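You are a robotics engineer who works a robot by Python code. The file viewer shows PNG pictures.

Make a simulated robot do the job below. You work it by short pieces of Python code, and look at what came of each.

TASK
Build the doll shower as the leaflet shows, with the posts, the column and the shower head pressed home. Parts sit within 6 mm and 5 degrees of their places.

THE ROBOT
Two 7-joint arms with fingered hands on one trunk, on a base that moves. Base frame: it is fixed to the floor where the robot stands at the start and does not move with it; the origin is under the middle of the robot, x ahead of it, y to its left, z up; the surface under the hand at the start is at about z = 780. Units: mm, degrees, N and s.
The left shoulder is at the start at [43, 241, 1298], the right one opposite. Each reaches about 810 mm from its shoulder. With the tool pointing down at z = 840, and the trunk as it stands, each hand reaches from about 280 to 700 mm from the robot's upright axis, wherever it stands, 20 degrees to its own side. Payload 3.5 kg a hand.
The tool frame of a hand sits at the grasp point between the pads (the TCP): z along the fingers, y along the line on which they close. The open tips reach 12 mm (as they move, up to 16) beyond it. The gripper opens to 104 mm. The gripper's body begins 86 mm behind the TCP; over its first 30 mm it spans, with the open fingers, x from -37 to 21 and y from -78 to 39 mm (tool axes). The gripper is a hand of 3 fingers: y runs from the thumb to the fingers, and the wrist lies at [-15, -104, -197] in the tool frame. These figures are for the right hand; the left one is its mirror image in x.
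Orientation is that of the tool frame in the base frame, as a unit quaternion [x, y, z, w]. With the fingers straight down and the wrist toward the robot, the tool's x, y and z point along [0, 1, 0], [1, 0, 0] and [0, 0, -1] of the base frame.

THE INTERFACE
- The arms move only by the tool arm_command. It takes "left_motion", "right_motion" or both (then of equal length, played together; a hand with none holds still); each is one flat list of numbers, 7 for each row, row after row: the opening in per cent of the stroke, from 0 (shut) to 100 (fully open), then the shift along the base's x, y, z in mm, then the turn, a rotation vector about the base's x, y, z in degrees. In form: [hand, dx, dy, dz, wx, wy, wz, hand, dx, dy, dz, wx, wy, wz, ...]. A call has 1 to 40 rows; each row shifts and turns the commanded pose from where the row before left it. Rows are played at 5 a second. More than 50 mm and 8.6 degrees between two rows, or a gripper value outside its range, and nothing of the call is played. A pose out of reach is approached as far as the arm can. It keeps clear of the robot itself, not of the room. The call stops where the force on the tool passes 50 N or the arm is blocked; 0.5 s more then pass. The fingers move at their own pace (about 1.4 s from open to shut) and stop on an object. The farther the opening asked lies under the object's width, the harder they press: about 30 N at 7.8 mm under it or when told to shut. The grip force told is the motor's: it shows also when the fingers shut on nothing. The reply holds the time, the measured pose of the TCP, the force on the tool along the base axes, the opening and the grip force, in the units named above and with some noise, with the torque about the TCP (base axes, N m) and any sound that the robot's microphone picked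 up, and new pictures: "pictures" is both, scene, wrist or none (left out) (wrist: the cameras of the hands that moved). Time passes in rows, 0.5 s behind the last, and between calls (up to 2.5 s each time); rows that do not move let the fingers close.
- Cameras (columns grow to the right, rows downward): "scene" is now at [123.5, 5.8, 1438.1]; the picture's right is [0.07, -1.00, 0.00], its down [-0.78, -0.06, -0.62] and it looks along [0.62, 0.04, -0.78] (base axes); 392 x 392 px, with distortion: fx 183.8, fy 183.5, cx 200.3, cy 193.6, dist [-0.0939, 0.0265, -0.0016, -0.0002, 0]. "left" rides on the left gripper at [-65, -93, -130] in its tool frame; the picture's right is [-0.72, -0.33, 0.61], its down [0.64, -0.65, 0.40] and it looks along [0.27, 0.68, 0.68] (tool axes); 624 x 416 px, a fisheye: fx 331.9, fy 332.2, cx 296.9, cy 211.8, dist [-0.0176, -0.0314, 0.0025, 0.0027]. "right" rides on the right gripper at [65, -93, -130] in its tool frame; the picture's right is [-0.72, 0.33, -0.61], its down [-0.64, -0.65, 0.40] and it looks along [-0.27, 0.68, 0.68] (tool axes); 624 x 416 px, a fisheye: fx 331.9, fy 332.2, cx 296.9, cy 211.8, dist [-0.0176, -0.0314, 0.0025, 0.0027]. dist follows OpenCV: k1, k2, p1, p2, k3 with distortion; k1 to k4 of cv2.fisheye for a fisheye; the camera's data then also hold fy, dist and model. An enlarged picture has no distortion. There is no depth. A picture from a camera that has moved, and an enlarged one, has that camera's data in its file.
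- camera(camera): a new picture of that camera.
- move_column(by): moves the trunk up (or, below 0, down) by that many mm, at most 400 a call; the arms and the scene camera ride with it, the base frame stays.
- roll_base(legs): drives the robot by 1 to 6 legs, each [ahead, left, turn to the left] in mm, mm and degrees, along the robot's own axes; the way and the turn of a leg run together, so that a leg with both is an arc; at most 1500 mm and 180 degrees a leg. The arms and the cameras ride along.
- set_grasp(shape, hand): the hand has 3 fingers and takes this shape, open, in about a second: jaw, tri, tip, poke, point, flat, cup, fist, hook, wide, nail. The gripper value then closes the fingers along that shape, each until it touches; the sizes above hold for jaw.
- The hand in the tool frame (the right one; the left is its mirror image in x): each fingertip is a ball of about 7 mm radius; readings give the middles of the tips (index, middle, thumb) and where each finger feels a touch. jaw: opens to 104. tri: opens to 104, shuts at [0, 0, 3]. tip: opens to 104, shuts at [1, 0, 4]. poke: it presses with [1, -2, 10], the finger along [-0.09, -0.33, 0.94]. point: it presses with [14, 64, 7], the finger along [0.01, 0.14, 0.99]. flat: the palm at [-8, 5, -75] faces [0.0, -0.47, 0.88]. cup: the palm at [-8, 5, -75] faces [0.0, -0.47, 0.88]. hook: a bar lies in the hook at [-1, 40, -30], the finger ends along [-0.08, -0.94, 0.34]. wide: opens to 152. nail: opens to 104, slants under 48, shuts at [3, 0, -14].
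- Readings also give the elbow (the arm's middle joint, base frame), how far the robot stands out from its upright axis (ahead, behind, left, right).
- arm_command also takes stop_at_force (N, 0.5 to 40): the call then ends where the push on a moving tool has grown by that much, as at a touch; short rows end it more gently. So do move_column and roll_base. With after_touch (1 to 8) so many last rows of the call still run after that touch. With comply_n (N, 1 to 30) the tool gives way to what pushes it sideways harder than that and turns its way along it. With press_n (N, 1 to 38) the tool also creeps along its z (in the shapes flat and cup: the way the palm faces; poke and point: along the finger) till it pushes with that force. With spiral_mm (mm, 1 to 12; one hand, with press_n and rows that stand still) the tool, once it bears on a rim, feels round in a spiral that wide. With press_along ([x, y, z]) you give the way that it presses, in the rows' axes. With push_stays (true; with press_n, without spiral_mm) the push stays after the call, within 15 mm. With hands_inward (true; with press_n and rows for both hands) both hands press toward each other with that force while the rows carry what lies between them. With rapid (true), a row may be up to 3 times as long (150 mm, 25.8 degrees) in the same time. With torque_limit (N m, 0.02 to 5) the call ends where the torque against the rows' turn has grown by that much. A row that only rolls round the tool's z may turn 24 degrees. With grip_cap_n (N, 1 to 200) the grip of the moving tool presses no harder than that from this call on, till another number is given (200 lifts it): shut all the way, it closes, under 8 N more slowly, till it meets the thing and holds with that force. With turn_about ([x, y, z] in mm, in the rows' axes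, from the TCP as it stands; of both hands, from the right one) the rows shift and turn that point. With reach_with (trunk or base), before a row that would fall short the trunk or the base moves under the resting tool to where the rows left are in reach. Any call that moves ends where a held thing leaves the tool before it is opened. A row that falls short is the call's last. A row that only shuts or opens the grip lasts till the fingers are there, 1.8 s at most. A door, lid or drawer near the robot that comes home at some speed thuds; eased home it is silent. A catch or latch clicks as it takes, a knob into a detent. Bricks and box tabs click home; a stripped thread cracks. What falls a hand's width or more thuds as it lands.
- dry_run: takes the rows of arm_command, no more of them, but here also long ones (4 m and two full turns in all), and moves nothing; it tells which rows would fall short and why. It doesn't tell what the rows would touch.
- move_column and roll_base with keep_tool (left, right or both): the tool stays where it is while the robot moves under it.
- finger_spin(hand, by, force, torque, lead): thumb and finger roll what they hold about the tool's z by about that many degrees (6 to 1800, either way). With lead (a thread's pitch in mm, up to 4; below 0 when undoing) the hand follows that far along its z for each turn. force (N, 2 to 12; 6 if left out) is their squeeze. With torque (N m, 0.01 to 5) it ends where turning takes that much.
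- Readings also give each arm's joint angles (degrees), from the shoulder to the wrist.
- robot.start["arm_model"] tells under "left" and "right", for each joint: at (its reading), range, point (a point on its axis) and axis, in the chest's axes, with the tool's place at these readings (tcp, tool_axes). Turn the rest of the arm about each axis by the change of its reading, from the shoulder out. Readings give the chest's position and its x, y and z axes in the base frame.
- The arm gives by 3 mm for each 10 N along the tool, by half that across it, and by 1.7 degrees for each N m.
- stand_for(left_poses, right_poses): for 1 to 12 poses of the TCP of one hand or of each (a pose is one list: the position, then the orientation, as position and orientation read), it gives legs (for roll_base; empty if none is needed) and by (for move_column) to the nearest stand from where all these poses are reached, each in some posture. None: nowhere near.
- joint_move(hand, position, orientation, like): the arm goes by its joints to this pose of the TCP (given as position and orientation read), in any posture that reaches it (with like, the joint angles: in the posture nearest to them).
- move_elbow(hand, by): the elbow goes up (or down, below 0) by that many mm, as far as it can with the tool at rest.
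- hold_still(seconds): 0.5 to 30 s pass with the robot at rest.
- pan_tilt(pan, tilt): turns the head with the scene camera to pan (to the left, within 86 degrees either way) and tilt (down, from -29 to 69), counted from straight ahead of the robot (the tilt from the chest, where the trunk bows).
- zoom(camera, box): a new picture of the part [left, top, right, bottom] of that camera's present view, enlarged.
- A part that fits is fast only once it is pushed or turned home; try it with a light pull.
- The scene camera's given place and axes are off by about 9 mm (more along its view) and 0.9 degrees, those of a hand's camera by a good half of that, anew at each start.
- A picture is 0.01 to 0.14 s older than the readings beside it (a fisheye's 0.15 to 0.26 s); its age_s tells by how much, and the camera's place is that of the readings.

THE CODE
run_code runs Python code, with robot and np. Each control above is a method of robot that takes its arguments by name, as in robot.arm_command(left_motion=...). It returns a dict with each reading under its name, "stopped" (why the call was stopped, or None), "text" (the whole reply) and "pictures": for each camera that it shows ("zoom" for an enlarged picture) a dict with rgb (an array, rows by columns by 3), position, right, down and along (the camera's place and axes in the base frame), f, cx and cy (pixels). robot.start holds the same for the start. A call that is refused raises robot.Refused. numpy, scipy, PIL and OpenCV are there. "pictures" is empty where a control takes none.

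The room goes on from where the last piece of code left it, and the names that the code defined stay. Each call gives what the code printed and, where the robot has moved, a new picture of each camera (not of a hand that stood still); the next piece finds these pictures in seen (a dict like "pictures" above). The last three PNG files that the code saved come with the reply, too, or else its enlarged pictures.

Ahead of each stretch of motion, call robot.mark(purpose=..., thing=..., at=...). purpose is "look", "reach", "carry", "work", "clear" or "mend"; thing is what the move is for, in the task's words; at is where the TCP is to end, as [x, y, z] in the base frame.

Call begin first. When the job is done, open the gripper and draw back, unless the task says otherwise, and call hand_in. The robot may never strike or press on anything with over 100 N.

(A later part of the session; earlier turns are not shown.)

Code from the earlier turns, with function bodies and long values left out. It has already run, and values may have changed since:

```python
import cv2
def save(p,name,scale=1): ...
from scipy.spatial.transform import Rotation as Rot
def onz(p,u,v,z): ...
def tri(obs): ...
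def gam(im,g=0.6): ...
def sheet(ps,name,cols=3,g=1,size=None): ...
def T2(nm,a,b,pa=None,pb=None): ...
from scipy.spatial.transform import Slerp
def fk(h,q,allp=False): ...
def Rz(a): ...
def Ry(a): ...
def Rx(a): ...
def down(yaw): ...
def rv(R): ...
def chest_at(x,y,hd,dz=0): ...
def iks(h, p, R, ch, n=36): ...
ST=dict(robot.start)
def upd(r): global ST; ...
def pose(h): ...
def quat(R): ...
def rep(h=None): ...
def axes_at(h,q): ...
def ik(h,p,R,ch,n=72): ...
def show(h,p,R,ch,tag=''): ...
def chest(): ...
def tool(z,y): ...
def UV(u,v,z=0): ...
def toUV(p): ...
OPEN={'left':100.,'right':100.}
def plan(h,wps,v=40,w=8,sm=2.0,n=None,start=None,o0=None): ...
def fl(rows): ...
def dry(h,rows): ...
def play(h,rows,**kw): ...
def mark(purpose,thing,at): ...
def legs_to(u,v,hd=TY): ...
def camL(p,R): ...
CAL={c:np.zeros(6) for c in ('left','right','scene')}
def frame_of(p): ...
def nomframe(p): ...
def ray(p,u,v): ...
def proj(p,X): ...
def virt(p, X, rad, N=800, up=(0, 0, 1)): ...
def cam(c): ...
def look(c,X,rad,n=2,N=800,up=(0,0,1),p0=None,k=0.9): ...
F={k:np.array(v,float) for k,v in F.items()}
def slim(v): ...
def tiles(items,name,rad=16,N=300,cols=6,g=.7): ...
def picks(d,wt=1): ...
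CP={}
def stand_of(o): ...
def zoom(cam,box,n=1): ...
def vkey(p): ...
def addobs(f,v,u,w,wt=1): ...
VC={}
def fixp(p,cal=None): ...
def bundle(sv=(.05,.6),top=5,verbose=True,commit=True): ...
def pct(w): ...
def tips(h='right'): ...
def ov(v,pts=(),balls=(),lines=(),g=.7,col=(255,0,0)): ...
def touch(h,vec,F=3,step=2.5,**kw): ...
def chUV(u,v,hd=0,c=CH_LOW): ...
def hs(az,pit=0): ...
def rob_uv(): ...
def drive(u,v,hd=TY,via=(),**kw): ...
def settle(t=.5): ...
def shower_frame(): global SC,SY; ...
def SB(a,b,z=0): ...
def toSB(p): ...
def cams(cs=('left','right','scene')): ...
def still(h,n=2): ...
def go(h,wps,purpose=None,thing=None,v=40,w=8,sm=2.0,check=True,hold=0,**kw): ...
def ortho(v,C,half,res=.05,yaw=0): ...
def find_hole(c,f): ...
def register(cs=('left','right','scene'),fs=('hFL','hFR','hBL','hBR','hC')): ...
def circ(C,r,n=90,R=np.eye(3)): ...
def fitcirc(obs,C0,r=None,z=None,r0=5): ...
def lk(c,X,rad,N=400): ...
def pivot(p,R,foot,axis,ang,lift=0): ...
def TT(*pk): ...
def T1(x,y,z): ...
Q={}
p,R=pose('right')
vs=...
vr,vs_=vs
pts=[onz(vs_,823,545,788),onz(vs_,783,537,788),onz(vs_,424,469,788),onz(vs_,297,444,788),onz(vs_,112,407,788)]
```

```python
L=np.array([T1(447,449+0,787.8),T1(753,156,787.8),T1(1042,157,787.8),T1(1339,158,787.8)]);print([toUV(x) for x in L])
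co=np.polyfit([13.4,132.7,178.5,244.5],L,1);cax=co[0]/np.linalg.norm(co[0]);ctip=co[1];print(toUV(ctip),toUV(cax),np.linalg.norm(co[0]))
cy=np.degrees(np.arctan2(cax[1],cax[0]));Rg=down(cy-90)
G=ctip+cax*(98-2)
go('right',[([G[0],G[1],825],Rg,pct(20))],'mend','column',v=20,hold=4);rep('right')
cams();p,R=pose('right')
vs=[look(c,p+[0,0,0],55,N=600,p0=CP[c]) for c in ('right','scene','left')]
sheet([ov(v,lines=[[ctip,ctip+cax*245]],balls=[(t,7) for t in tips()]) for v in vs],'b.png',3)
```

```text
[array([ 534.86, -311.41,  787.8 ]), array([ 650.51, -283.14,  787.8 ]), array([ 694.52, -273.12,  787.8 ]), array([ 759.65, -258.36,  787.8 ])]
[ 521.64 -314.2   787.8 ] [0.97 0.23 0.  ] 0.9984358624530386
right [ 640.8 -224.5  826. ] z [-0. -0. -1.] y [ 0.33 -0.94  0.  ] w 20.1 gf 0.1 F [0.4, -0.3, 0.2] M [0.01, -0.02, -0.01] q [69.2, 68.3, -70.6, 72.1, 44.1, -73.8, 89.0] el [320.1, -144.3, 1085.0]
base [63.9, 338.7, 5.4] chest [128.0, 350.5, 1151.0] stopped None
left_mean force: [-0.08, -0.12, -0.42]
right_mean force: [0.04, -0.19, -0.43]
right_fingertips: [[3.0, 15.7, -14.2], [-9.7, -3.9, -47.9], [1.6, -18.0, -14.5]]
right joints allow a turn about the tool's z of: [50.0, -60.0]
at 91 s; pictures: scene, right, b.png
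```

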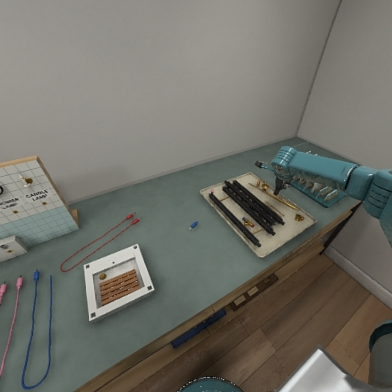

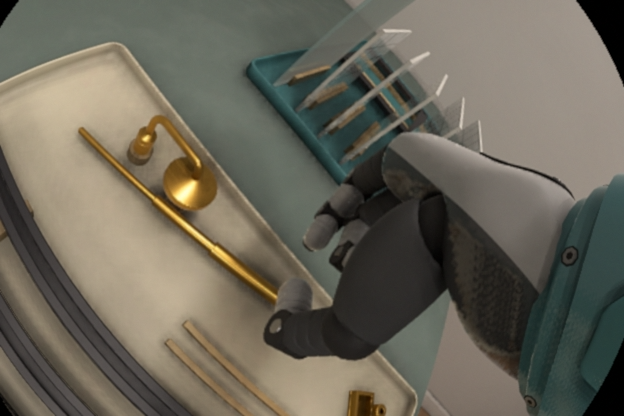

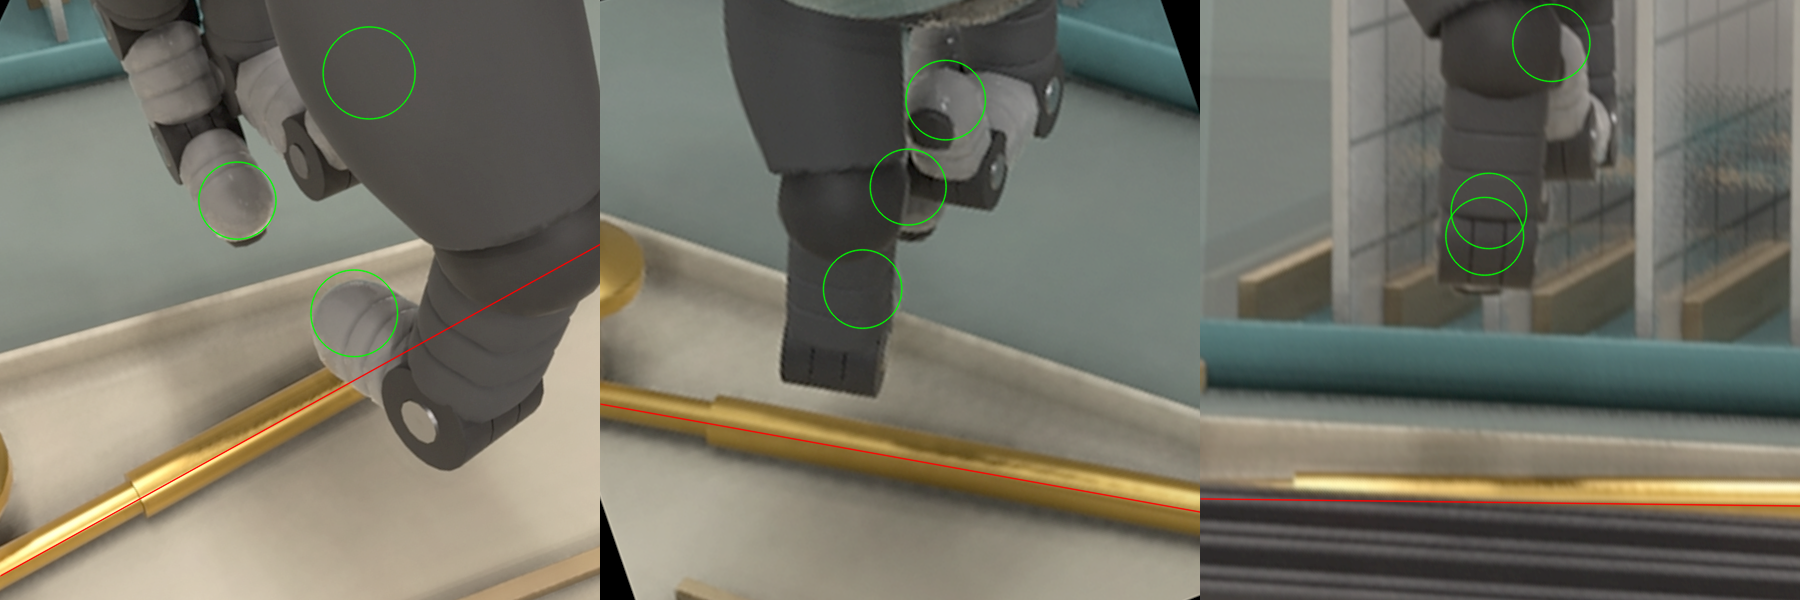

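```python
go('right',[([G[0],G[1],797],Rg,pct(17.5))],'mend','column',v=20,sm=1,grip_cap_n=5)
touch('right',[0,0,-22],F=2.5,step=2.5);rep('right')
cams();p,R=pose('right')
vs=[look(c,p+[0,0,15],45,N=600,p0=CP[c]) for c in ('right','scene')]
sheet([ov(v,lines=[[ctip,ctip+cax*245]]) for v in vs],'b.png',2)
```

```text
STOPPED: stopped in row 7 (right hand): the force on the tool changed by as much as was asked; the commanded pose now lies on the row's line, as far along as the tool got
right [ 644.  -226.9  785.9] z [ 0.    0.01 -1.  ] y [ 0.33 -0.94 -0.01] w 17.9 gf 0.1 F [-0.1, 0.7, 0.4] M [-0.04, 0.02, -0.01] q [65.5, 65.2, -70.8, 66.7, 43.2, -68.4, 90.2] el [326.6, -133.6, 1069.9]
base [63.9, 338.7, 5.4] chest [128.0, 350.6, 1151.0] stopped stopped in row 7 (right hand): the force on the tool changed by as much as was asked; the commanded pose now lies on the row's line, as far along as the tool got
right_fingertips: [[3.2, 15.5, -14.1], [-9.1, -4.2, -47.4], [2.7, -16.7, -15.6]]
right_touch: [[-0.9, 33.6, -16.9], -, -]
right joints allow a turn about the tool's z of: [40.0, -50.0]
stopped in row 7 (right hand): the force on the tool changed by as much as was asked; the commanded pose now lies on the row's line, as far along as the tool got
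at 94 s; pictures: scene, right, b.png
```

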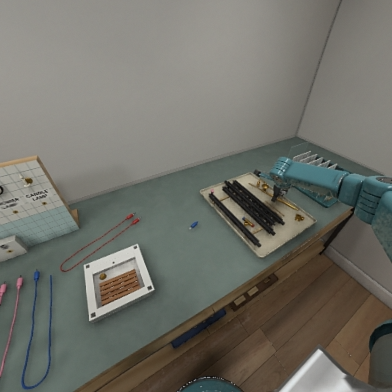

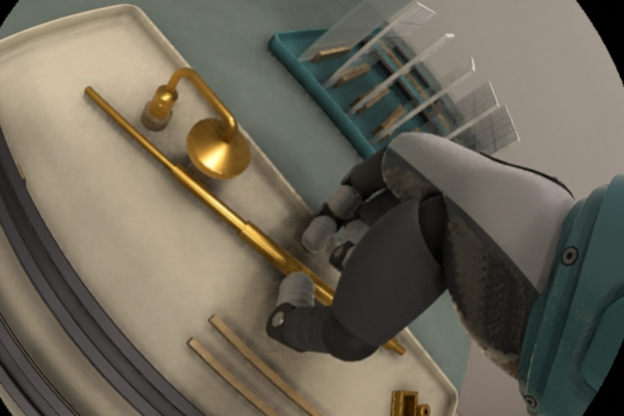

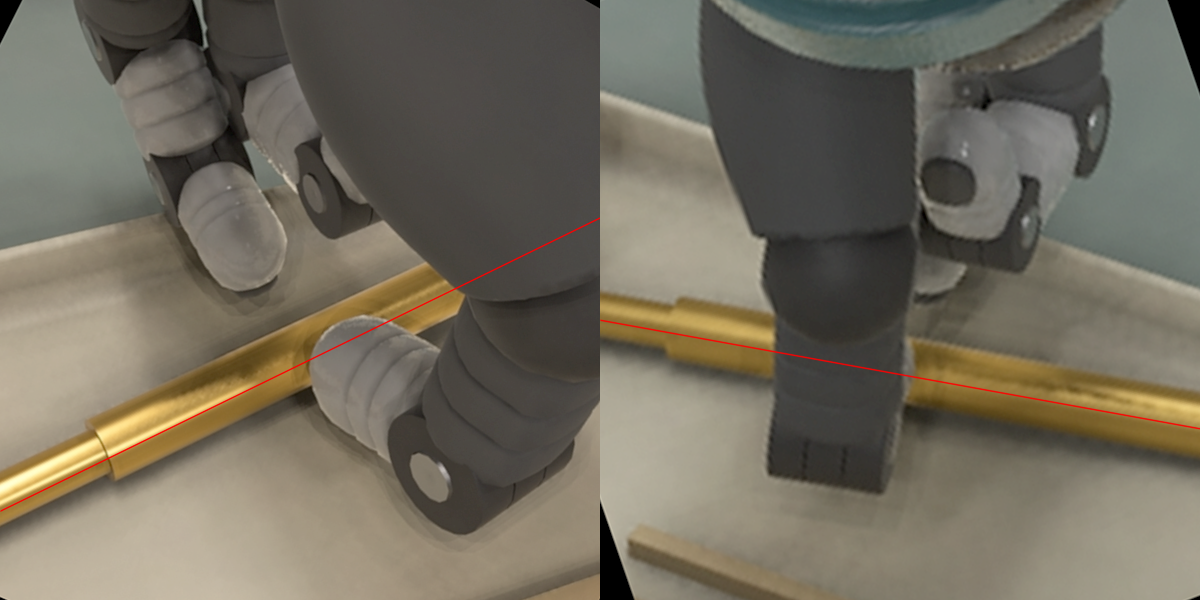

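```python
p,R=pose('right');lf=-Rg[:,1]
mark('mend','column',p+lf*9-[0,0,9])
rows=[[OPEN['right'],*(lf*a+[0,0,-b]),0,0,0] for a,b in [(2,0),(2,1),(2,1.5),(1.5,1.5),(1,1.5),(.5,1.5),(0,1.2),(0,1.2),(0,1),(0,1)]]
play('right',rows,stop_at_force=2.5);rep('right')
cams();p,R=pose('right')
vs=[look(c,p+[0,0,15],45,N=600,p0=CP[c]) for c in ('right','scene')]
sheet([ov(v,lines=[[ctip,ctip+cax*245]]) for v in vs],'b.png',2)
```

```text
STOPPED: stopped in row 8 (right hand): the force on the tool changed by as much as was asked; the commanded pose now lies on the row's line, as far along as the tool got
right [ 640.2 -218.2  779.6] z [ 0.  0. -1.] y [ 0.33 -0.94 -0.  ] w 17.7 gf 0.1 F [-1.5, 1.0, 0.3] M [-0.02, 0.01, 0.01] q [64.4, 65.3, -70.9, 68.8, 42.4, -69.0, 92.4] el [324.0, -137.2, 1069.0]
base [63.9, 338.7, 5.4] chest [127.9, 350.7, 1151.0] stopped stopped in row 8 (right hand): the force on the tool changed by as much as was asked; the commanded pose now lies on the row's line, as far along as the tool got
right_fingertips: [[3.2, 15.5, -14.1], [-9.1, -4.2, -47.4], [1.5, -16.9, -15.4]]
right_touch: [[-2.1, 38.0, -21.0], -, -]
right joints allow a turn about the tool's z of: [40.0, -50.0]
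stopped in row 8 (right hand): the force on the tool changed by as much as was asked; the commanded pose now lies on the row's line, as far along as the tool got
at 96 s; pictures: scene, right, b.png
```

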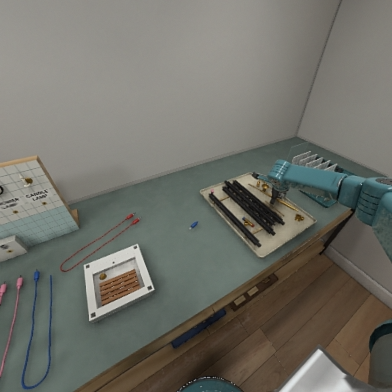

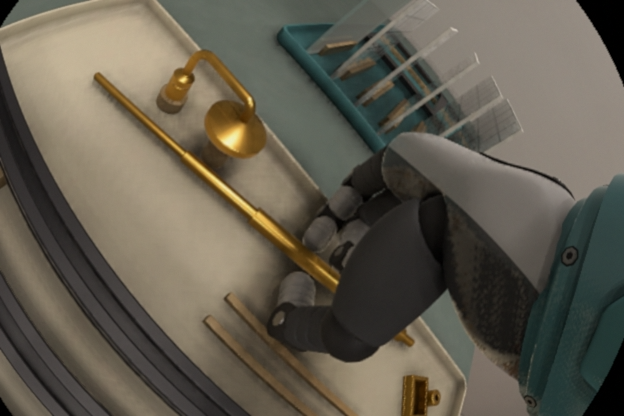

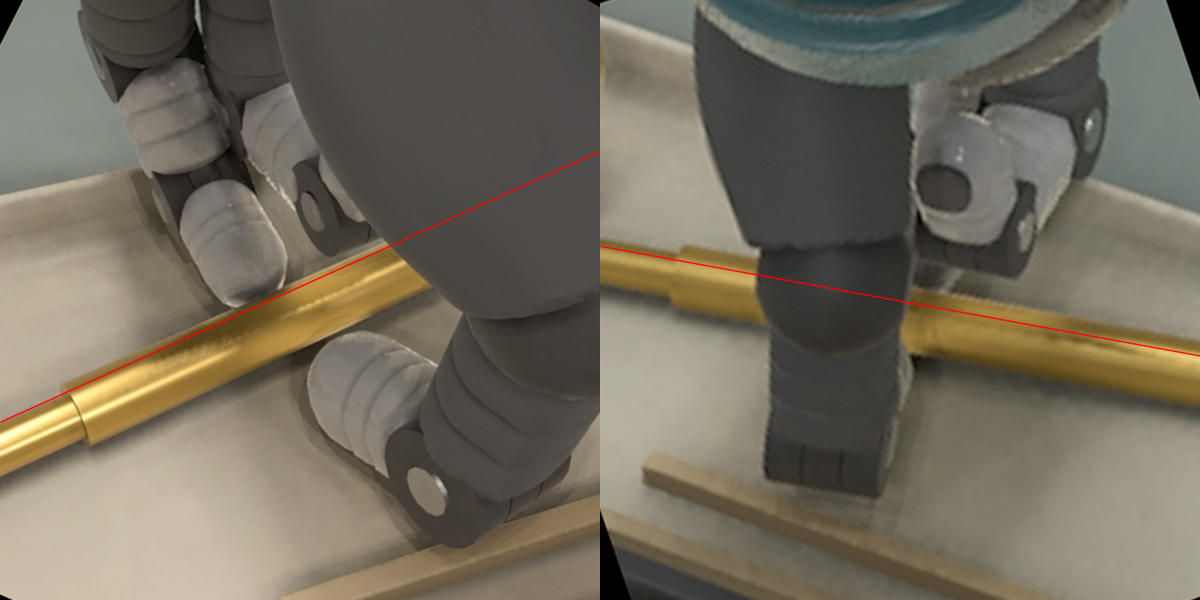

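```python
p,R=pose('right')
mark('mend','column',p+lf*3-[0,0,2.5])
play('right',[[OPEN['right'],*(lf*1.5),0,0,0]]*2);play('right',still('right',4),press_n=3);rep('right')
play('right',[[0,0,0,0,0,0,0]]*3,press_n=3,grip_cap_n=5);rep('right')
cams();p,R=pose('right')
vs=[look(c,p+[0,0,12],35,N=600,p0=CP[c]) for c in ('right','scene')]
sheet([ov(v) for v in vs],'b.png',2)
```

```text
right [ 640.1 -216.2  776.6] z [ 0.  0. -1.] y [ 0.33 -0.94 -0.  ] w 17.4 gf 0.0 F [0.2, -0.3, 2.7] M [-0.08, -0.02, 0.01] q [64.0, 65.1, -70.9, 69.0, 42.1, -68.9, 93.0] el [324.2, -132.2, 1067.7]
base [63.9, 338.7, 5.4] chest [127.9, 350.7, 1151.0] stopped None
left_mean force: [0.2, 0.31, -0.07]
right_mean force: [0.1, -0.27, 1.16]
right_fingertips: [[3.0, 15.6, -13.1], [-9.1, -4.2, -47.4], [1.5, -16.9, -15.4]]
right_touch: [[5.7, 13.0, -7.5], -, -]
right joints allow a turn about the tool's z of: [50.0, -50.0]
right [ 639.7 -216.2  776.5] z [ 0.01  0.   -1.  ] y [ 0.33 -0.94 -0.  ] w 7.6 gf 4.8 F [0.1, -1.1, 2.0] M [0.0, -0.01, -0.01] q [63.9, 65.2, -70.9, 69.2, 41.9, -68.9, 93.4] el [324.2, -132.2, 1067.7]
base [63.9, 338.7, 5.4] chest [127.9, 350.6, 1151.0] stopped None
left_mean force: [0.12, -0.31, -0.18]
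right_mean force: [0.02, -0.84, 3.28]
right_fingertips: [[2.2, 10.4, -14.0], [-8.9, -3.6, -47.8], [1.6, -12.3, -14.1]]
right_touch: [[4.9, 10.1, -10.0], -, [2.9, -4.8, -13.2]]
right joints allow a turn about the tool's z of: [40.0, -50.0]
at 99 s; pictures: scene, right, b.png
```

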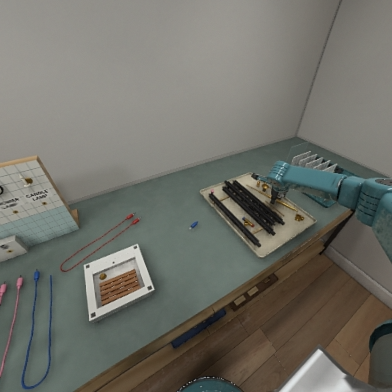

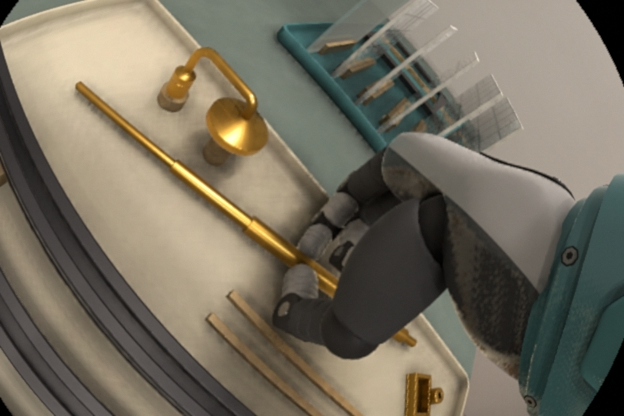

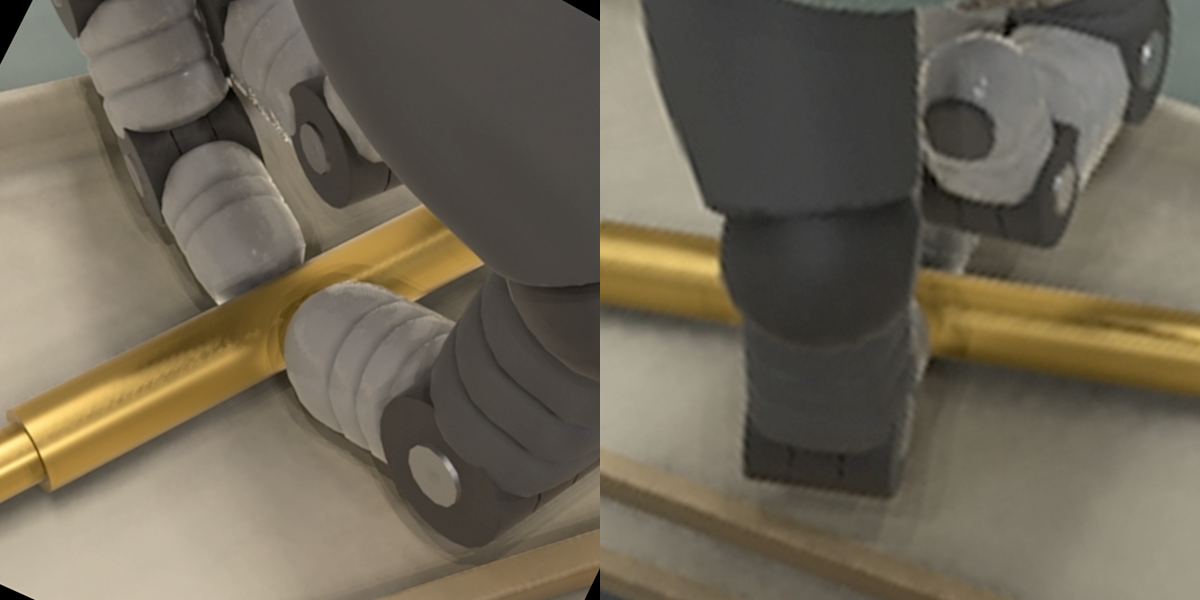

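```python
p,R=pose('right')
mark('mend','column',p+[0,0,7])
play('right',[[0,0,0,2,0,0,0],[0,*(lf*1+[0,0,3]),0,0,0],[0,*(lf*2+[0,0,2]),0,0,0]]+still('right',3));rep('right')
cams();p,R=pose('right');v1=look('right',p+R@[40,0,-11],50,N=600,p0=CP['right'])
settle(2.5);rep('right')
cams();v2=look('right',p+R@[40,0,-11],50,N=600,p0=CP['right']);v3=look('scene',p+R@[0,0,-11],130,N=600,p0=CP['scene'])
sheet([ov(v,lines=[[p+R@[-95,-1,-11.3],p+R@[148,-1,-11.3]]]) for v in (v1,v2,v3)],'b.png',3)
```

```text
right [ 638.8 -212.7  783.5] z [ 0.01  0.   -1.  ] y [ 0.33 -0.94 -0.  ] w 5.1 gf 4.5 F [-0.4, 0.6, -0.5] M [0.03, 0.0, -0.01] q [64.2, 65.9, -70.5, 70.9, 42.1, -70.2, 93.4] el [325.3, -136.8, 1069.9]
base [63.9, 338.7, 5.4] chest [128.0, 350.5, 1151.0] stopped None
left_mean force: [0.19, 0.21, 0.28]
right_mean force: [-0.19, 0.05, -0.34]
right_fingertips: [[3.6, 8.5, -14.1], [-8.7, -3.7, -56.1], [3.1, -12.4, -14.8]]
right_touch: [[2.1, 2.5, -11.5], -, [3.4, -6.5, -13.5]]
right joints allow a turn about the tool's z of: [50.0, -50.0]
right [ 638.8 -212.6  783.4] z [ 0.  0. -1.] y [ 0.33 -0.94 -0.  ] w 5.1 gf 5.0 F [-0.3, 0.5, -0.6] M [-0.02, -0.01, 0.02] q [64.2, 65.9, -70.6, 70.9, 42.1, -70.2, 93.4] el [325.3, -136.8, 1069.9]
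base [63.9, 338.7, 5.4] chest [128.0, 350.5, 1151.0] stopped None
left_mean force: [0.02, -0.09, 0.01]
right_mean force: [-0.08, -0.08, -0.37]
right_fingertips: [[3.6, 8.5, -14.1], [-8.7, -3.7, -56.1], [3.1, -12.4, -14.8]]
right_touch: [[2.8, 2.9, -11.7], -, [3.3, -5.7, -13.0]]
at 103 s; pictures: scene, right, b.png
```

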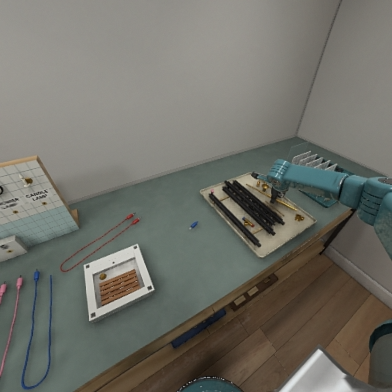

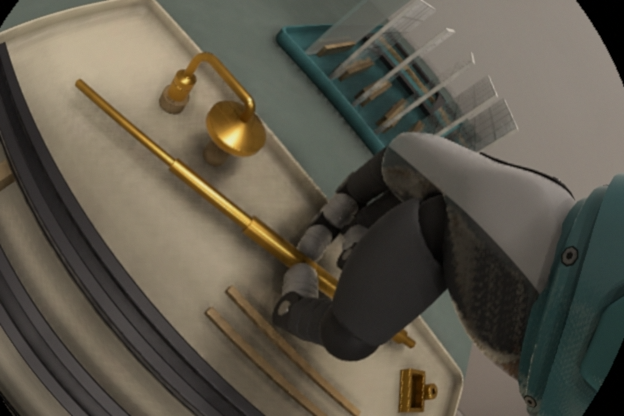

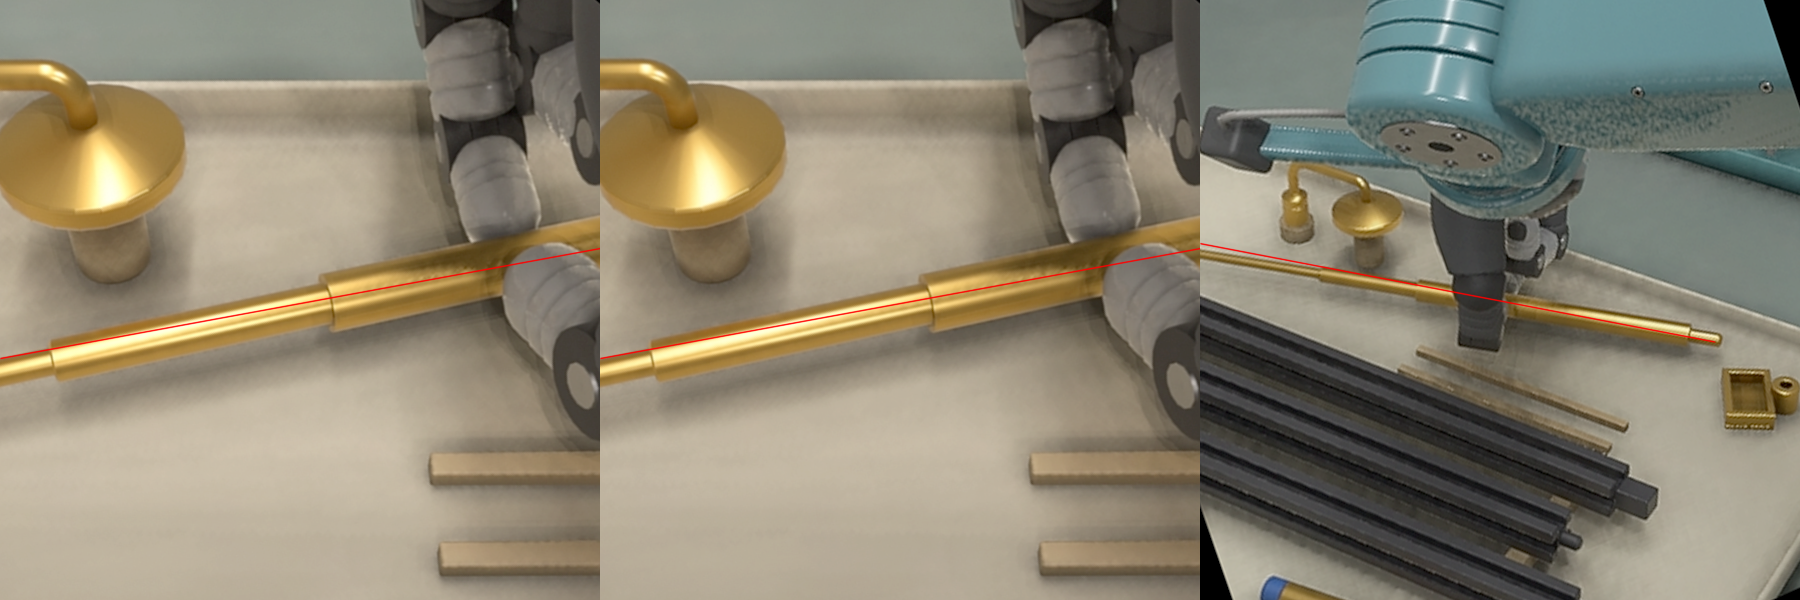

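```python
p,R=pose('right')
Rp=hs(SY+55)
tipT=np.array([-95,0,-11.3])
T=F['hC']+[0,0,14]-Rp@tipT;print(toSB(T))
Rm=Slerp([0,1],Rot.from_matrix([R,Rp]))(.5).as_matrix();print(rv(Rp@R.T))
wps=[(p+lf*8+[0,0,12],R,0,10),(p+lf*12+[0,0,85],R),(UV(590,40,935),Rm),(T+[-8,-25,35],Rp),(T+[0,0,15],Rp,0,20),(T,Rp,0,12)]
rows=plan('right',wps,v=38,w=7);print(len(rows))
print(np.round([min((a+b@[-95,0,-11])[2],(a+b@[150,0,-11])[2]) for a,b in plan.tr]))
go('right',wps,'carry','column',v=38,w=7,hold=3);rep('right')
mark('look','column',T);upd(robot.pan_tilt(pan=5,tilt=38))
cams();p,R=pose('right')
vs=[look(c,F['hC']+[0,0,12],22,N=500,p0=CP[c]) for c in ('right','scene','left')]
v2=[look(c,p+R@[148,-3,-11],22,N=500,p0=CP[c]) for c in ('right','scene','left')]
sheet([ov(v,lines=[[F['hC'],F['hC']+[0,0,260]]],g=1) for v in vs+v2],'b.png',3)
```

```text
[ 56.53   9.15 108.94]
[ 58.15 -70.37  31.71]
25
[796. 805. 829. 860. 876. 878. 877. 876. 876. 875. 875. 875. 873. 869. 865. 861. 857. 855. 853. 852. 849. 841. 829. 821. 817.]
right [608.1 441.2 911.2] z [ 0.5   0.86 -0.  ] y [ 0.86 -0.5  -0.  ] w 5.0 gf 5.0 F [0.2, 0.7, -1.1] M [-0.01, 0.0, 0.01] q [23.0, 8.8, -48.1, 102.0, -54.3, -36.1, 156.0] el [260.0, 97.0, 859.0]
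base [63.9, 338.7, 5.4] chest [128.0, 350.5, 1151.1] stopped None
left_mean force: [0.22, -0.26, 0.2]
right_mean force: [-0.07, -0.45, -0.25]
right_fingertips: [[3.6, 8.5, -14.1], [-8.7, -3.7, -56.1], [3.1, -12.4, -14.8]]
right_touch: [[2.9, 2.4, -12.6], -, [3.1, -6.4, -12.3]]
right joints allow a turn about the tool's z of: [140.0, -20.0]
at 110 s; pictures: scene, right, b.png
```

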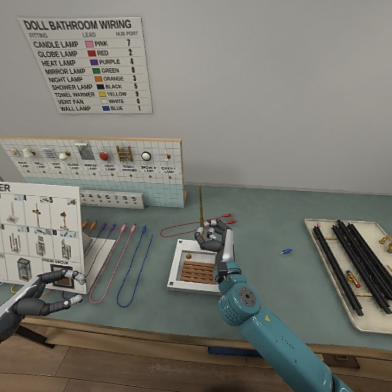

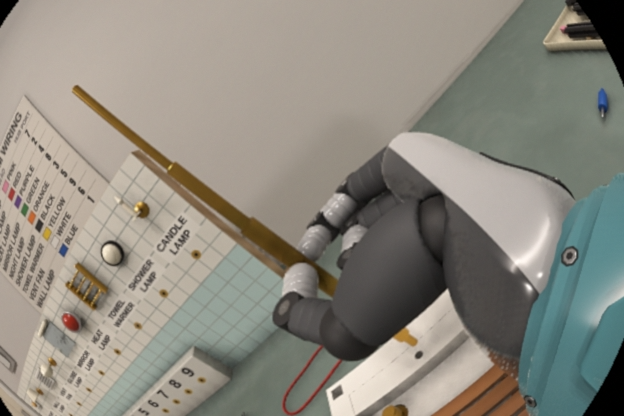

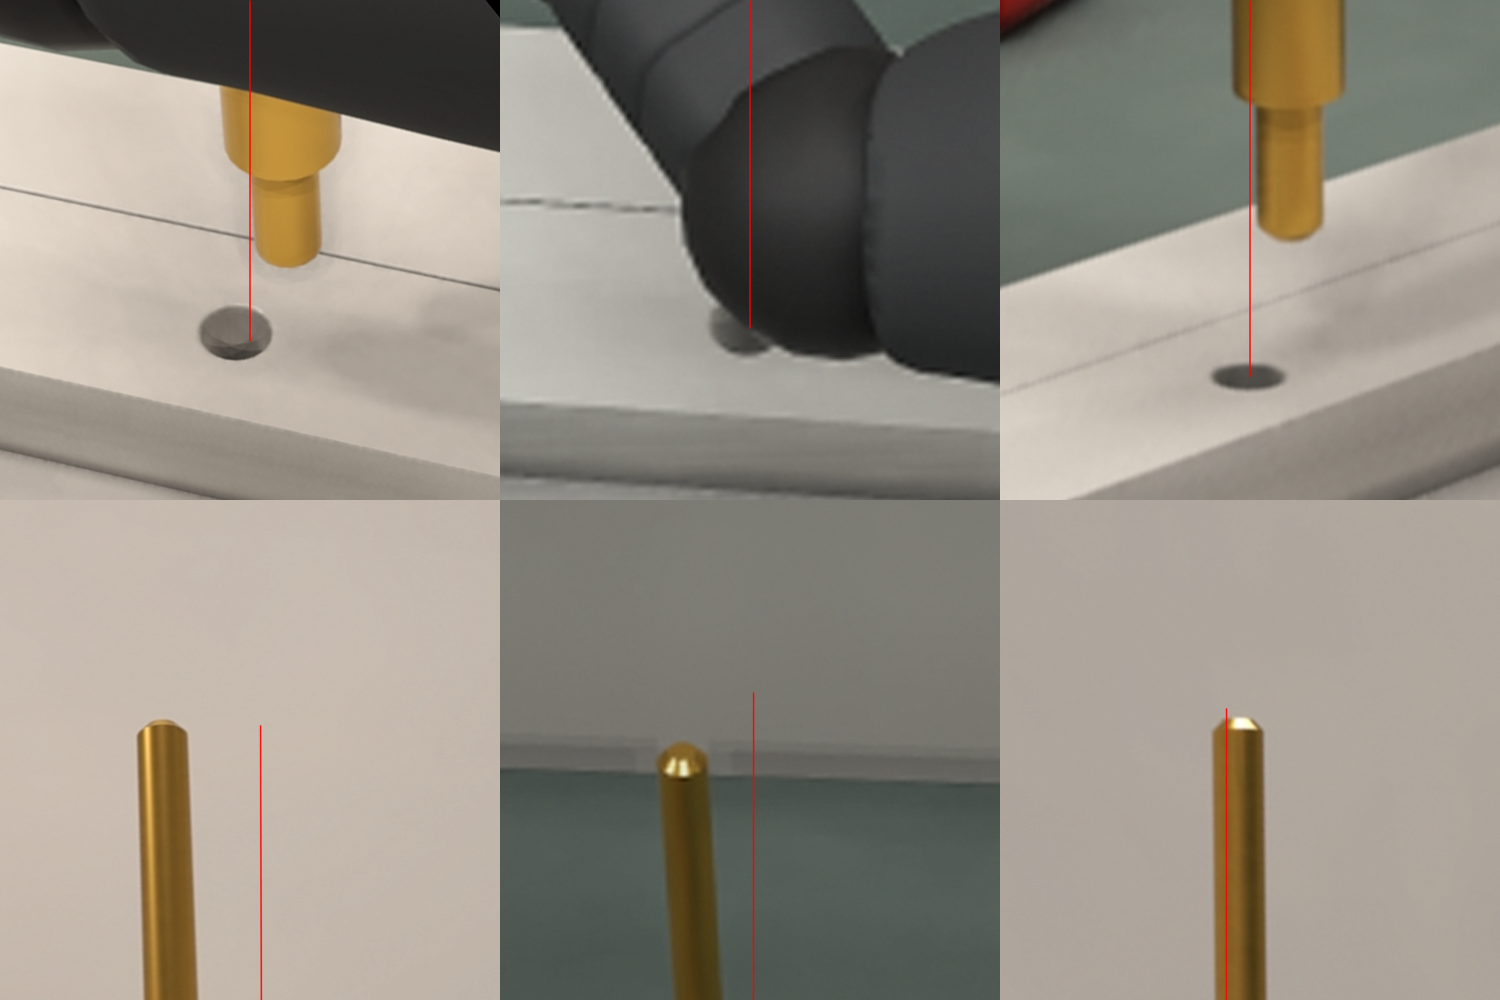

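```python
register();bundle((.02,.8));shower_frame();print(SC,SY)
for k in list(VC)[-2:]: print(k[0],np.array(k[1:4]),VC[k][3:])
h_,e=tri([(vs[0],235.5,333),(vs[2],249,377)]);print('hole',toSB(h_),e)
t_,e=tri([(vs[0],288,247),(vs[2],291,233)]);print('tip',toSB(t_),e)
s_,e=tri([(vs[0],282,143),(vs[2],288,94)]);print('shoulder',toSB(s_),e)
u_,e=tri([(v2[0],162,230),(v2[1],182,252),(v2[2],238,221)]);print('top',toSB(u_),e)
d=(u_-s_)/np.linalg.norm(u_-s_);print(np.degrees(np.arccos(d[2])),R.T@(t_-p),R.T@(u_-p))
```

```text
left ['hFL [0.   0.18] A113', 'hFR [-0.12  0.22] A119', 'hBL [0.02 0.1 ] A109', 'hBR [-0.29  0.6 ] A104', 'hC [0.04 0.16] A32']
right ['hBL [0.62 1.38] A115', 'hC [0.59 1.57] A37']
scene ['hFL [0.29 0.28] A117', 'hBL [0.31 0.23] A117']
left [-0.43 -0.33  0.16  1.6   1.67 -9.01] +- [0.04 0.06 0.04 0.73 0.72 0.85] rms 0.19
right [ 0.17 -0.27  0.77  0.41  1.42 -5.5 ] +- [0.06 0.08 0.06 0.63 0.56 0.77] rms 0.21
scene [-0.05  0.41 -0.27 -4.91 -2.03 10.07] +- [0.06 0.04 0.04 0.69 0.88 0.74] rms 0.28
cost 75.2 evid 380.7 [('dkFR', 'scene', 0.99), ('b2R', 'scene', 0.83), ('t1R', 'right', 0.73), ('gR', 'scene', 0.68), ('b1R', 'right', 0.67)]
[553.83 429.4  803.59] 4.993136244380651
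right [462.4 376.8 977.1] [ 0.27 -0.35 -0.35]
scene [ 250.7  370.8 1309.2] [ 0.11  0.17 -0.06]
hole [50.04 -0.06 -0.05] [0.026580981330939606, 0.02658098133090747]
tip [49.94 -4.96 12.48] [0.2080583853829473, 0.20805838538300714]
shoulder [49.56 -4.37 25.54] [0.011005801065002095, 0.011005801064995465]
top [ 43.23   5.44 257.53] [0.31333727408521334, 0.2743726562193392, 0.29332039061730975]
2.8810950435367446 [-95.14   2.9  -12.51] [149.88  -9.23  -8.31]
at 110 s; pictures: 816_zoom.png, 817_zoom.png, 818_zoom.png
```

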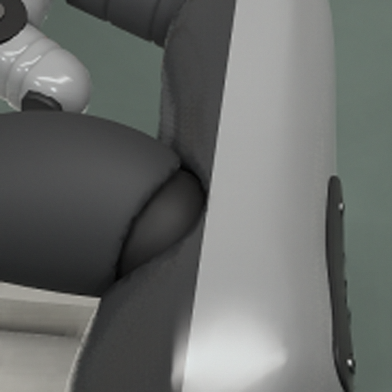

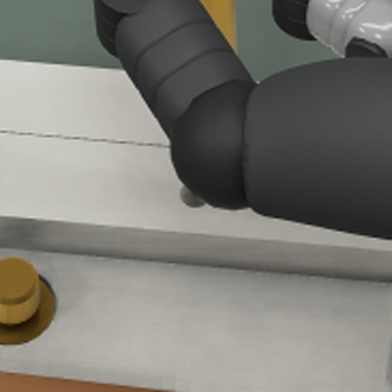

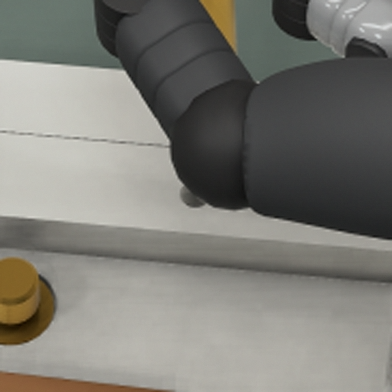

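```python
def align(h,tip,dirv,target,tdir=(0,0,1)):
    p,R=pose(h);Q_=Rot.align_vectors([tdir],[dirv])[0].as_matrix();return np.array(target)+Q_@(p-tip),Q_@R
tip=s_-d*13.4
p1,R1=align('right',tip,d,h_+[0,0,3])
go('right',[(p1,R1)],'carry','column',v=5,w=2,sm=1,hold=3);rep('right')
cams();p,R=pose('right')
vs=[look(c,F['hC']+[0,0,8],14,N=500,p0=CP[c]) for c in ('right','left')]
v2=[look(c,F['hC']+[0,0,245],14,N=500,p0=CP[c]) for c in ('right','left')]
sheet([ov(v,lines=[[F['hC'],F['hC']+[0,0,260]]],g=1) for v in vs+v2],'b.png',4)
```

```text
right [610.9 443.4 901.6] z [0.5  0.87 0.02] y [ 0.86 -0.5  -0.05] w 4.9 gf 4.9 F [0.2, 0.0, 0.9] M [0.01, 0.02, 0.03] q [22.1, 7.5, -46.9, 99.8, -55.6, -34.0, 159.4] el [255.4, 103.2, 855.6]
base [63.9, 338.7, 5.4] chest [128.0, 350.5, 1151.1] stopped None
left_mean force: [0.13, -0.05, 0.22]
right_mean force: [-0.1, 0.27, 0.17]
right_fingertips: [[3.6, 8.5, -14.1], [-8.7, -2.5, -57.5], [3.1, -12.4, -14.8]]
right_touch: [[3.4, 2.6, -12.3], -, [3.2, -5.5, -12.9]]
right joints allow a turn about the tool's z of: [140.0, -10.0]
at 112 s; pictures: scene, right, b.png
```

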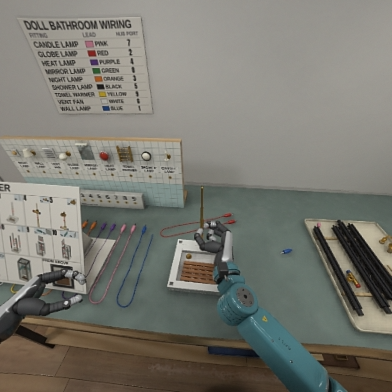

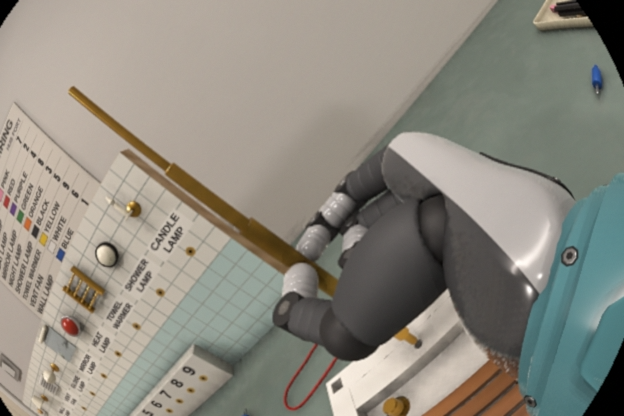

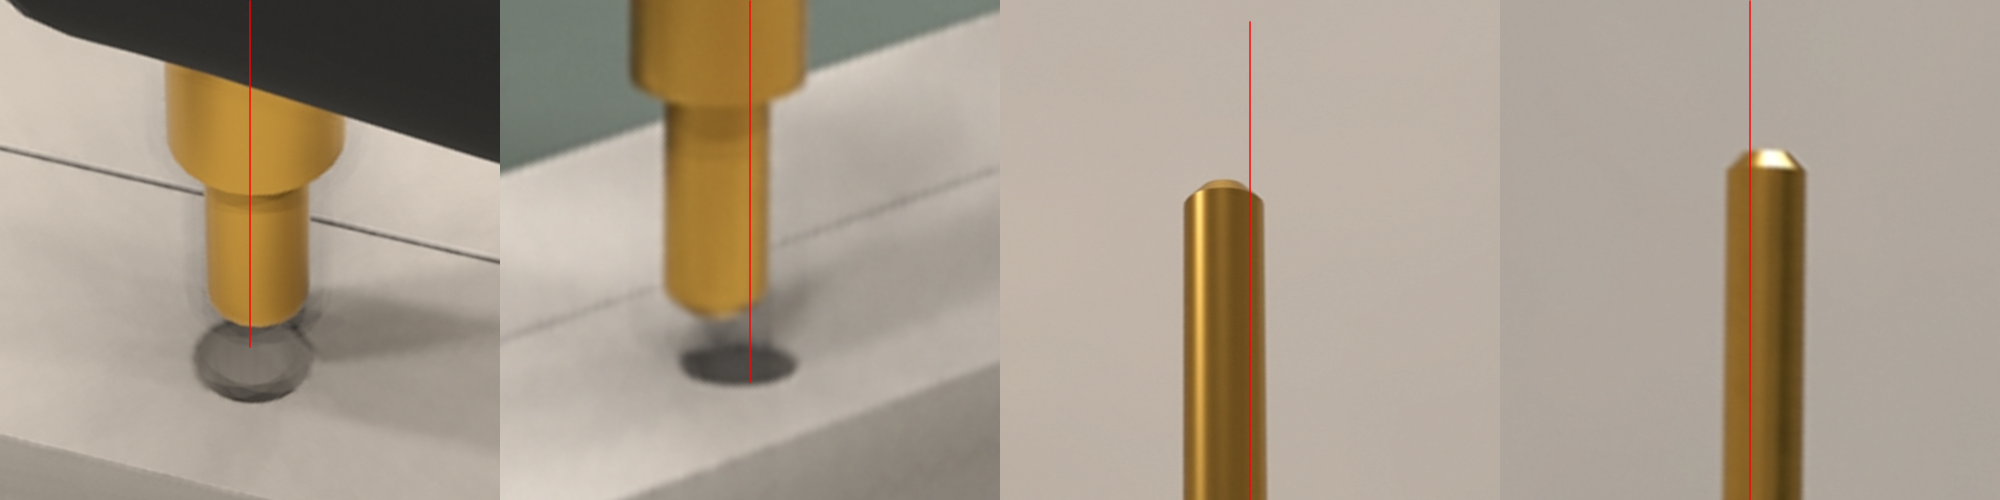

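```python
def vcget(p):
    k=vkey(p)
    if k in VC: return VC[k]
    best=None
    for q in reversed(list(VC)):
        if q[0]==k[0] and np.linalg.norm(np.subtract(q[1:4],k[1:4]))<25 and np.linalg.norm(np.subtract(q[4:],k[4:]))<.1: return VC[q]
    return 0
def fixp(p,cal=None):
    c=p.get('cam')
    if c is None or p.get('fixed'): return p
    x=CAL[c][:6]+vcget(p);Rn,pn=nomframe(p)
    dR=Rn@cv2.Rodrigues(np.radians(x[:3]))[0]@np.linalg.inv(Rn)
    q=dict(p);q['position']=pn+Rn@x[3:];q['fixed']=True
    for k in ('right','down','along'): q[k]=dR@np.array(p[k])
    return q
def lat(pairs,X):
    # pairs: (view, column of the moving part, column of its target); gives the horizontal shift that brings them together
    A=[];b=[]
    for v,a,t in pairs:
        D=(np.array(X)-v['position'])@v['along'];A.append(v['right'][:2]);b.append((t-a)*D/v['f'])
    return np.r_[np.linalg.lstsq(np.array(A),np.array(b),rcond=None)[0],0]
dl=lat([(vs[0],258,253.5),(vs[1],217,238)],F['hC']);print(dl)
p,R=pose('right');p_h=p.copy()
mark('work','column',p+dl-[0,0,16])
play('right',[[0,*(dl*.6),0,0,0],[0,*(dl*.4+[0,0,-.5]),0,0,0],[0,0,0,-.5,0,0,0]])
touch('right',[0,0,-16],F=3,step=1.3);rep('right');print(pose('right')[0]-p_h)
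cams()
vs=[look(c,F['hC']+[0,0,8],14,N=500,p0=CP[c]) for c in ('right','left')]
sheet([ov(v,g=1) for v in vs],'b.png',2)
```

```text
[-1.44 -0.33  0.  ]
STOPPED: stopped in row 9 (right hand): the force on the tool changed by as much as was asked; the commanded pose now lies on the row's line, as far along as the tool got
right [609.5 443.4 894. ] z [0.5  0.86 0.02] y [ 0.86 -0.5  -0.05] w 4.8 gf 5.3 F [-0.7, 0.5, 1.5] M [0.02, -0.01, 0.0] q [21.0, 7.0, -46.3, 98.7, -57.9, -32.8, 160.9] el [249.6, 103.1, 856.3]
base [63.9, 338.7, 5.4] chest [127.9, 350.5, 1151.1] stopped stopped in row 9 (right hand): the force on the tool changed by as much as was asked; the commanded pose now lies on the row's line, as far along as the tool got
right_fingertips: [[3.6, 8.5, -14.1], [-8.7, -2.5, -57.5], [3.1, -12.4, -14.8]]
right_touch: [[3.1, 3.5, -11.6], -, [2.8, -5.9, -13.1]]
right joints allow a turn about the tool's z of: [140.0, -10.0]
stopped in row 9 (right hand): the force on the tool changed by as much as was asked; the commanded pose now lies on the row's line, as far along as the tool got
[-1.4  0.  -7.6]
at 115 s; pictures: scene, right, b.png
```

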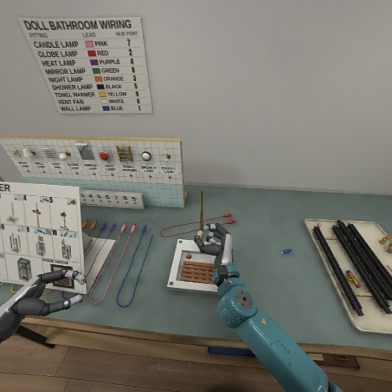

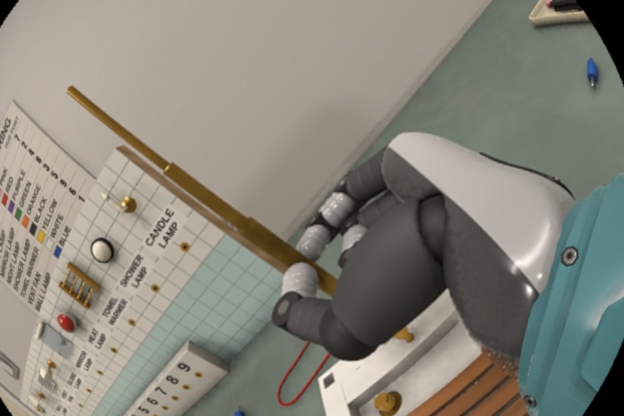

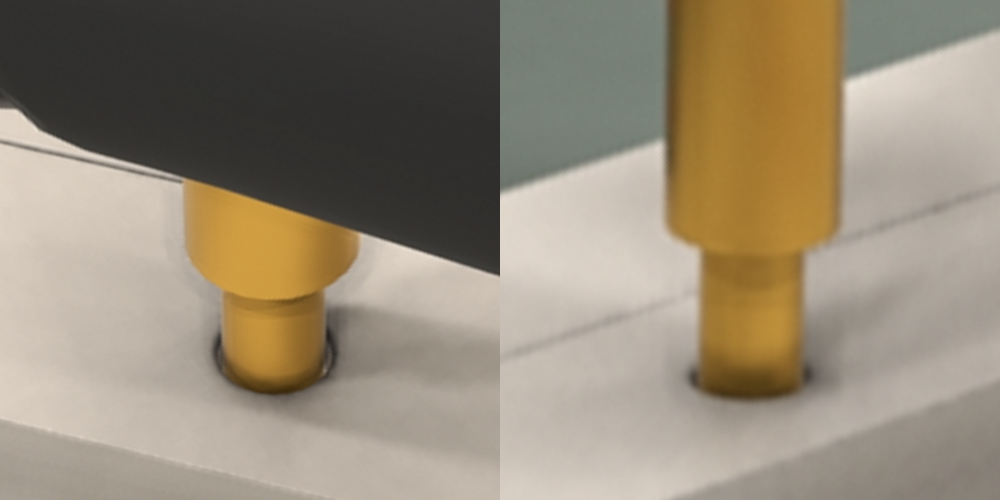

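```python
p0,R=pose('right');mark('work','column',p0-[0,0,9])
play('right',still('right',2),grip_cap_n=14);rep('right')
touch('right',[0,0,-12],F=16,step=1.0);rep('right');print(pose('right')[0]-p0)
cams()
vs=[look(c,F['hC']+[0,0,8],14,N=500,p0=CP[c]) for c in ('right','left')]+[look('left',F['hC']+[0,0,100],45,N=500,p0=CP['left'])]
sheet([ov(v,g=1) for v in vs],'b.png',3)
```

```text
right [609.6 443.4 894.4] z [0.5  0.86 0.02] y [ 0.86 -0.5  -0.05] w 3.1 gf 14.2 F [-0.2, -0.1, 0.6] M [-0.02, -0.03, 0.0] q [21.0, 7.0, -46.3, 98.7, -58.0, -32.8, 161.0] el [249.6, 103.1, 856.3]
base [63.9, 338.7, 5.4] chest [127.9, 350.5, 1151.1] stopped None
left_mean force: [0.11, 0.09, -0.18]
right_mean force: [-0.07, -0.27, 0.81]
right_fingertips: [[2.8, 7.7, -12.4], [-8.5, -3.0, -57.9], [3.4, -10.4, -14.5]]
right_touch: [[0.4, 2.9, -10.8], -, [2.4, -6.6, -12.4]]
right joints allow a turn about the tool's z of: [140.0, -10.0]
right [609.  443.6 887.8] z [0.5  0.86 0.03] y [ 0.86 -0.5  -0.04] w 2.7 gf 13.9 F [-0.4, 0.1, 9.3] M [-0.08, 0.01, -0.02] q [20.2, 6.3, -45.5, 97.0, -61.3, -30.9, 163.5] el [246.5, 109.4, 854.7]
base [63.9, 338.7, 5.4] chest [126.9, 349.3, 1150.9] stopped None
right_fingertips: [[4.0, 6.9, -12.5], [-8.5, -3.0, -57.9], [3.9, -11.3, -15.1]]
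right_touch: [[2.4, 2.5, -10.4], -, [4.0, -5.8, -12.6]]
right joints allow a turn about the tool's z of: [150.0, -10.0]
[-0.5  0.2 -6.2]
at 118 s; pictures: scene, right, b.png
```

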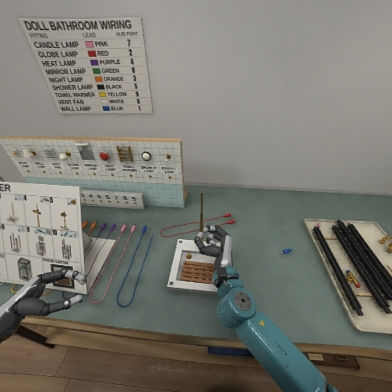

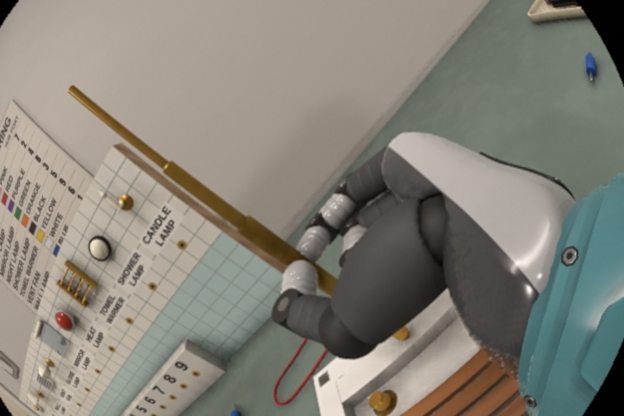

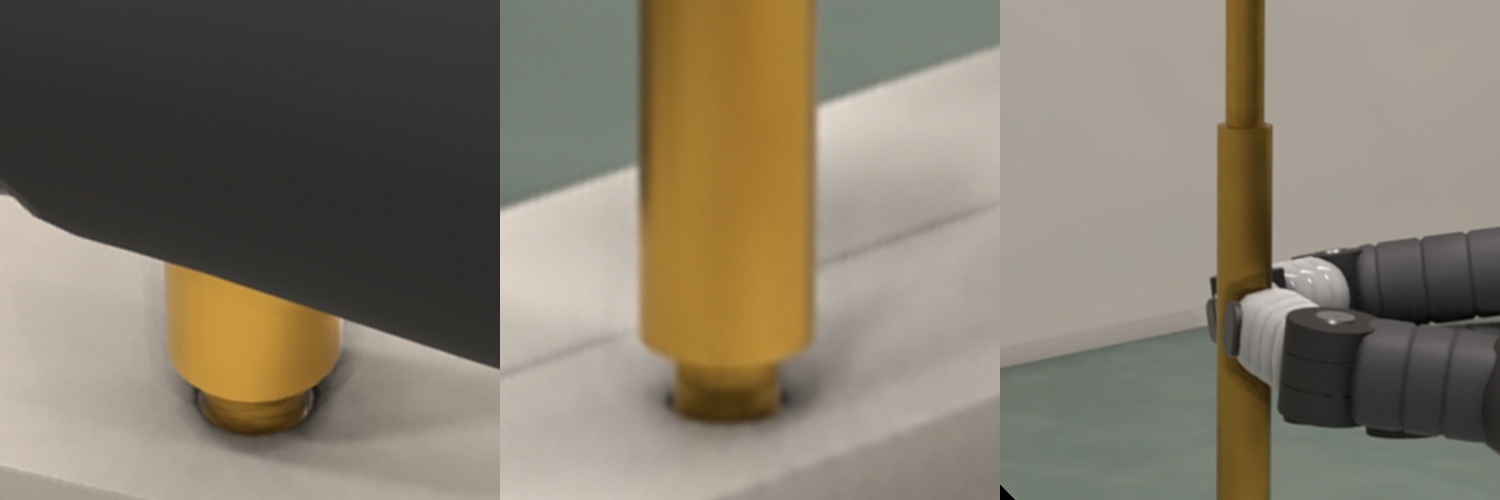

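```python
mark('work','column',p0-[0,0,10])
touch('right',[0,0,-10],F=12,step=1.0);rep('right');print(pose('right')[0]-p0)
cams()
vs=[look(c,F['hC']+[0,0,8],14,N=500,p0=CP[c]) for c in ('right','left')]+[look('left',F['hC']+[0,0,100],45,N=500,p0=CP['left'])]
sheet([ov(v,g=1) for v in vs],'b.png',3)
```

```text
right [610.  443.  880.6] z [0.5  0.87 0.03] y [ 0.87 -0.5  -0.04] w 2.7 gf 14.1 F [0.9, -0.2, 15.6] M [-0.12, 0.05, 0.03] q [19.6, 5.7, -44.8, 95.5, -64.0, -29.5, 165.8] el [241.8, 108.6, 851.9]
base [63.9, 338.7, 5.4] chest [126.6, 349.2, 1151.0] stopped None
right_fingertips: [[4.0, 6.9, -12.5], [-8.5, -3.0, -57.9], [4.9, -11.7, -14.2]]
right_touch: [[2.9, 3.0, -11.4], -, [6.1, -6.1, -12.8]]
right joints allow a turn about the tool's z of: [150.0, 0.0]
heard: snap
[  0.5  -0.4 -13.4]
at 120 s; pictures: scene, right, b.png
```

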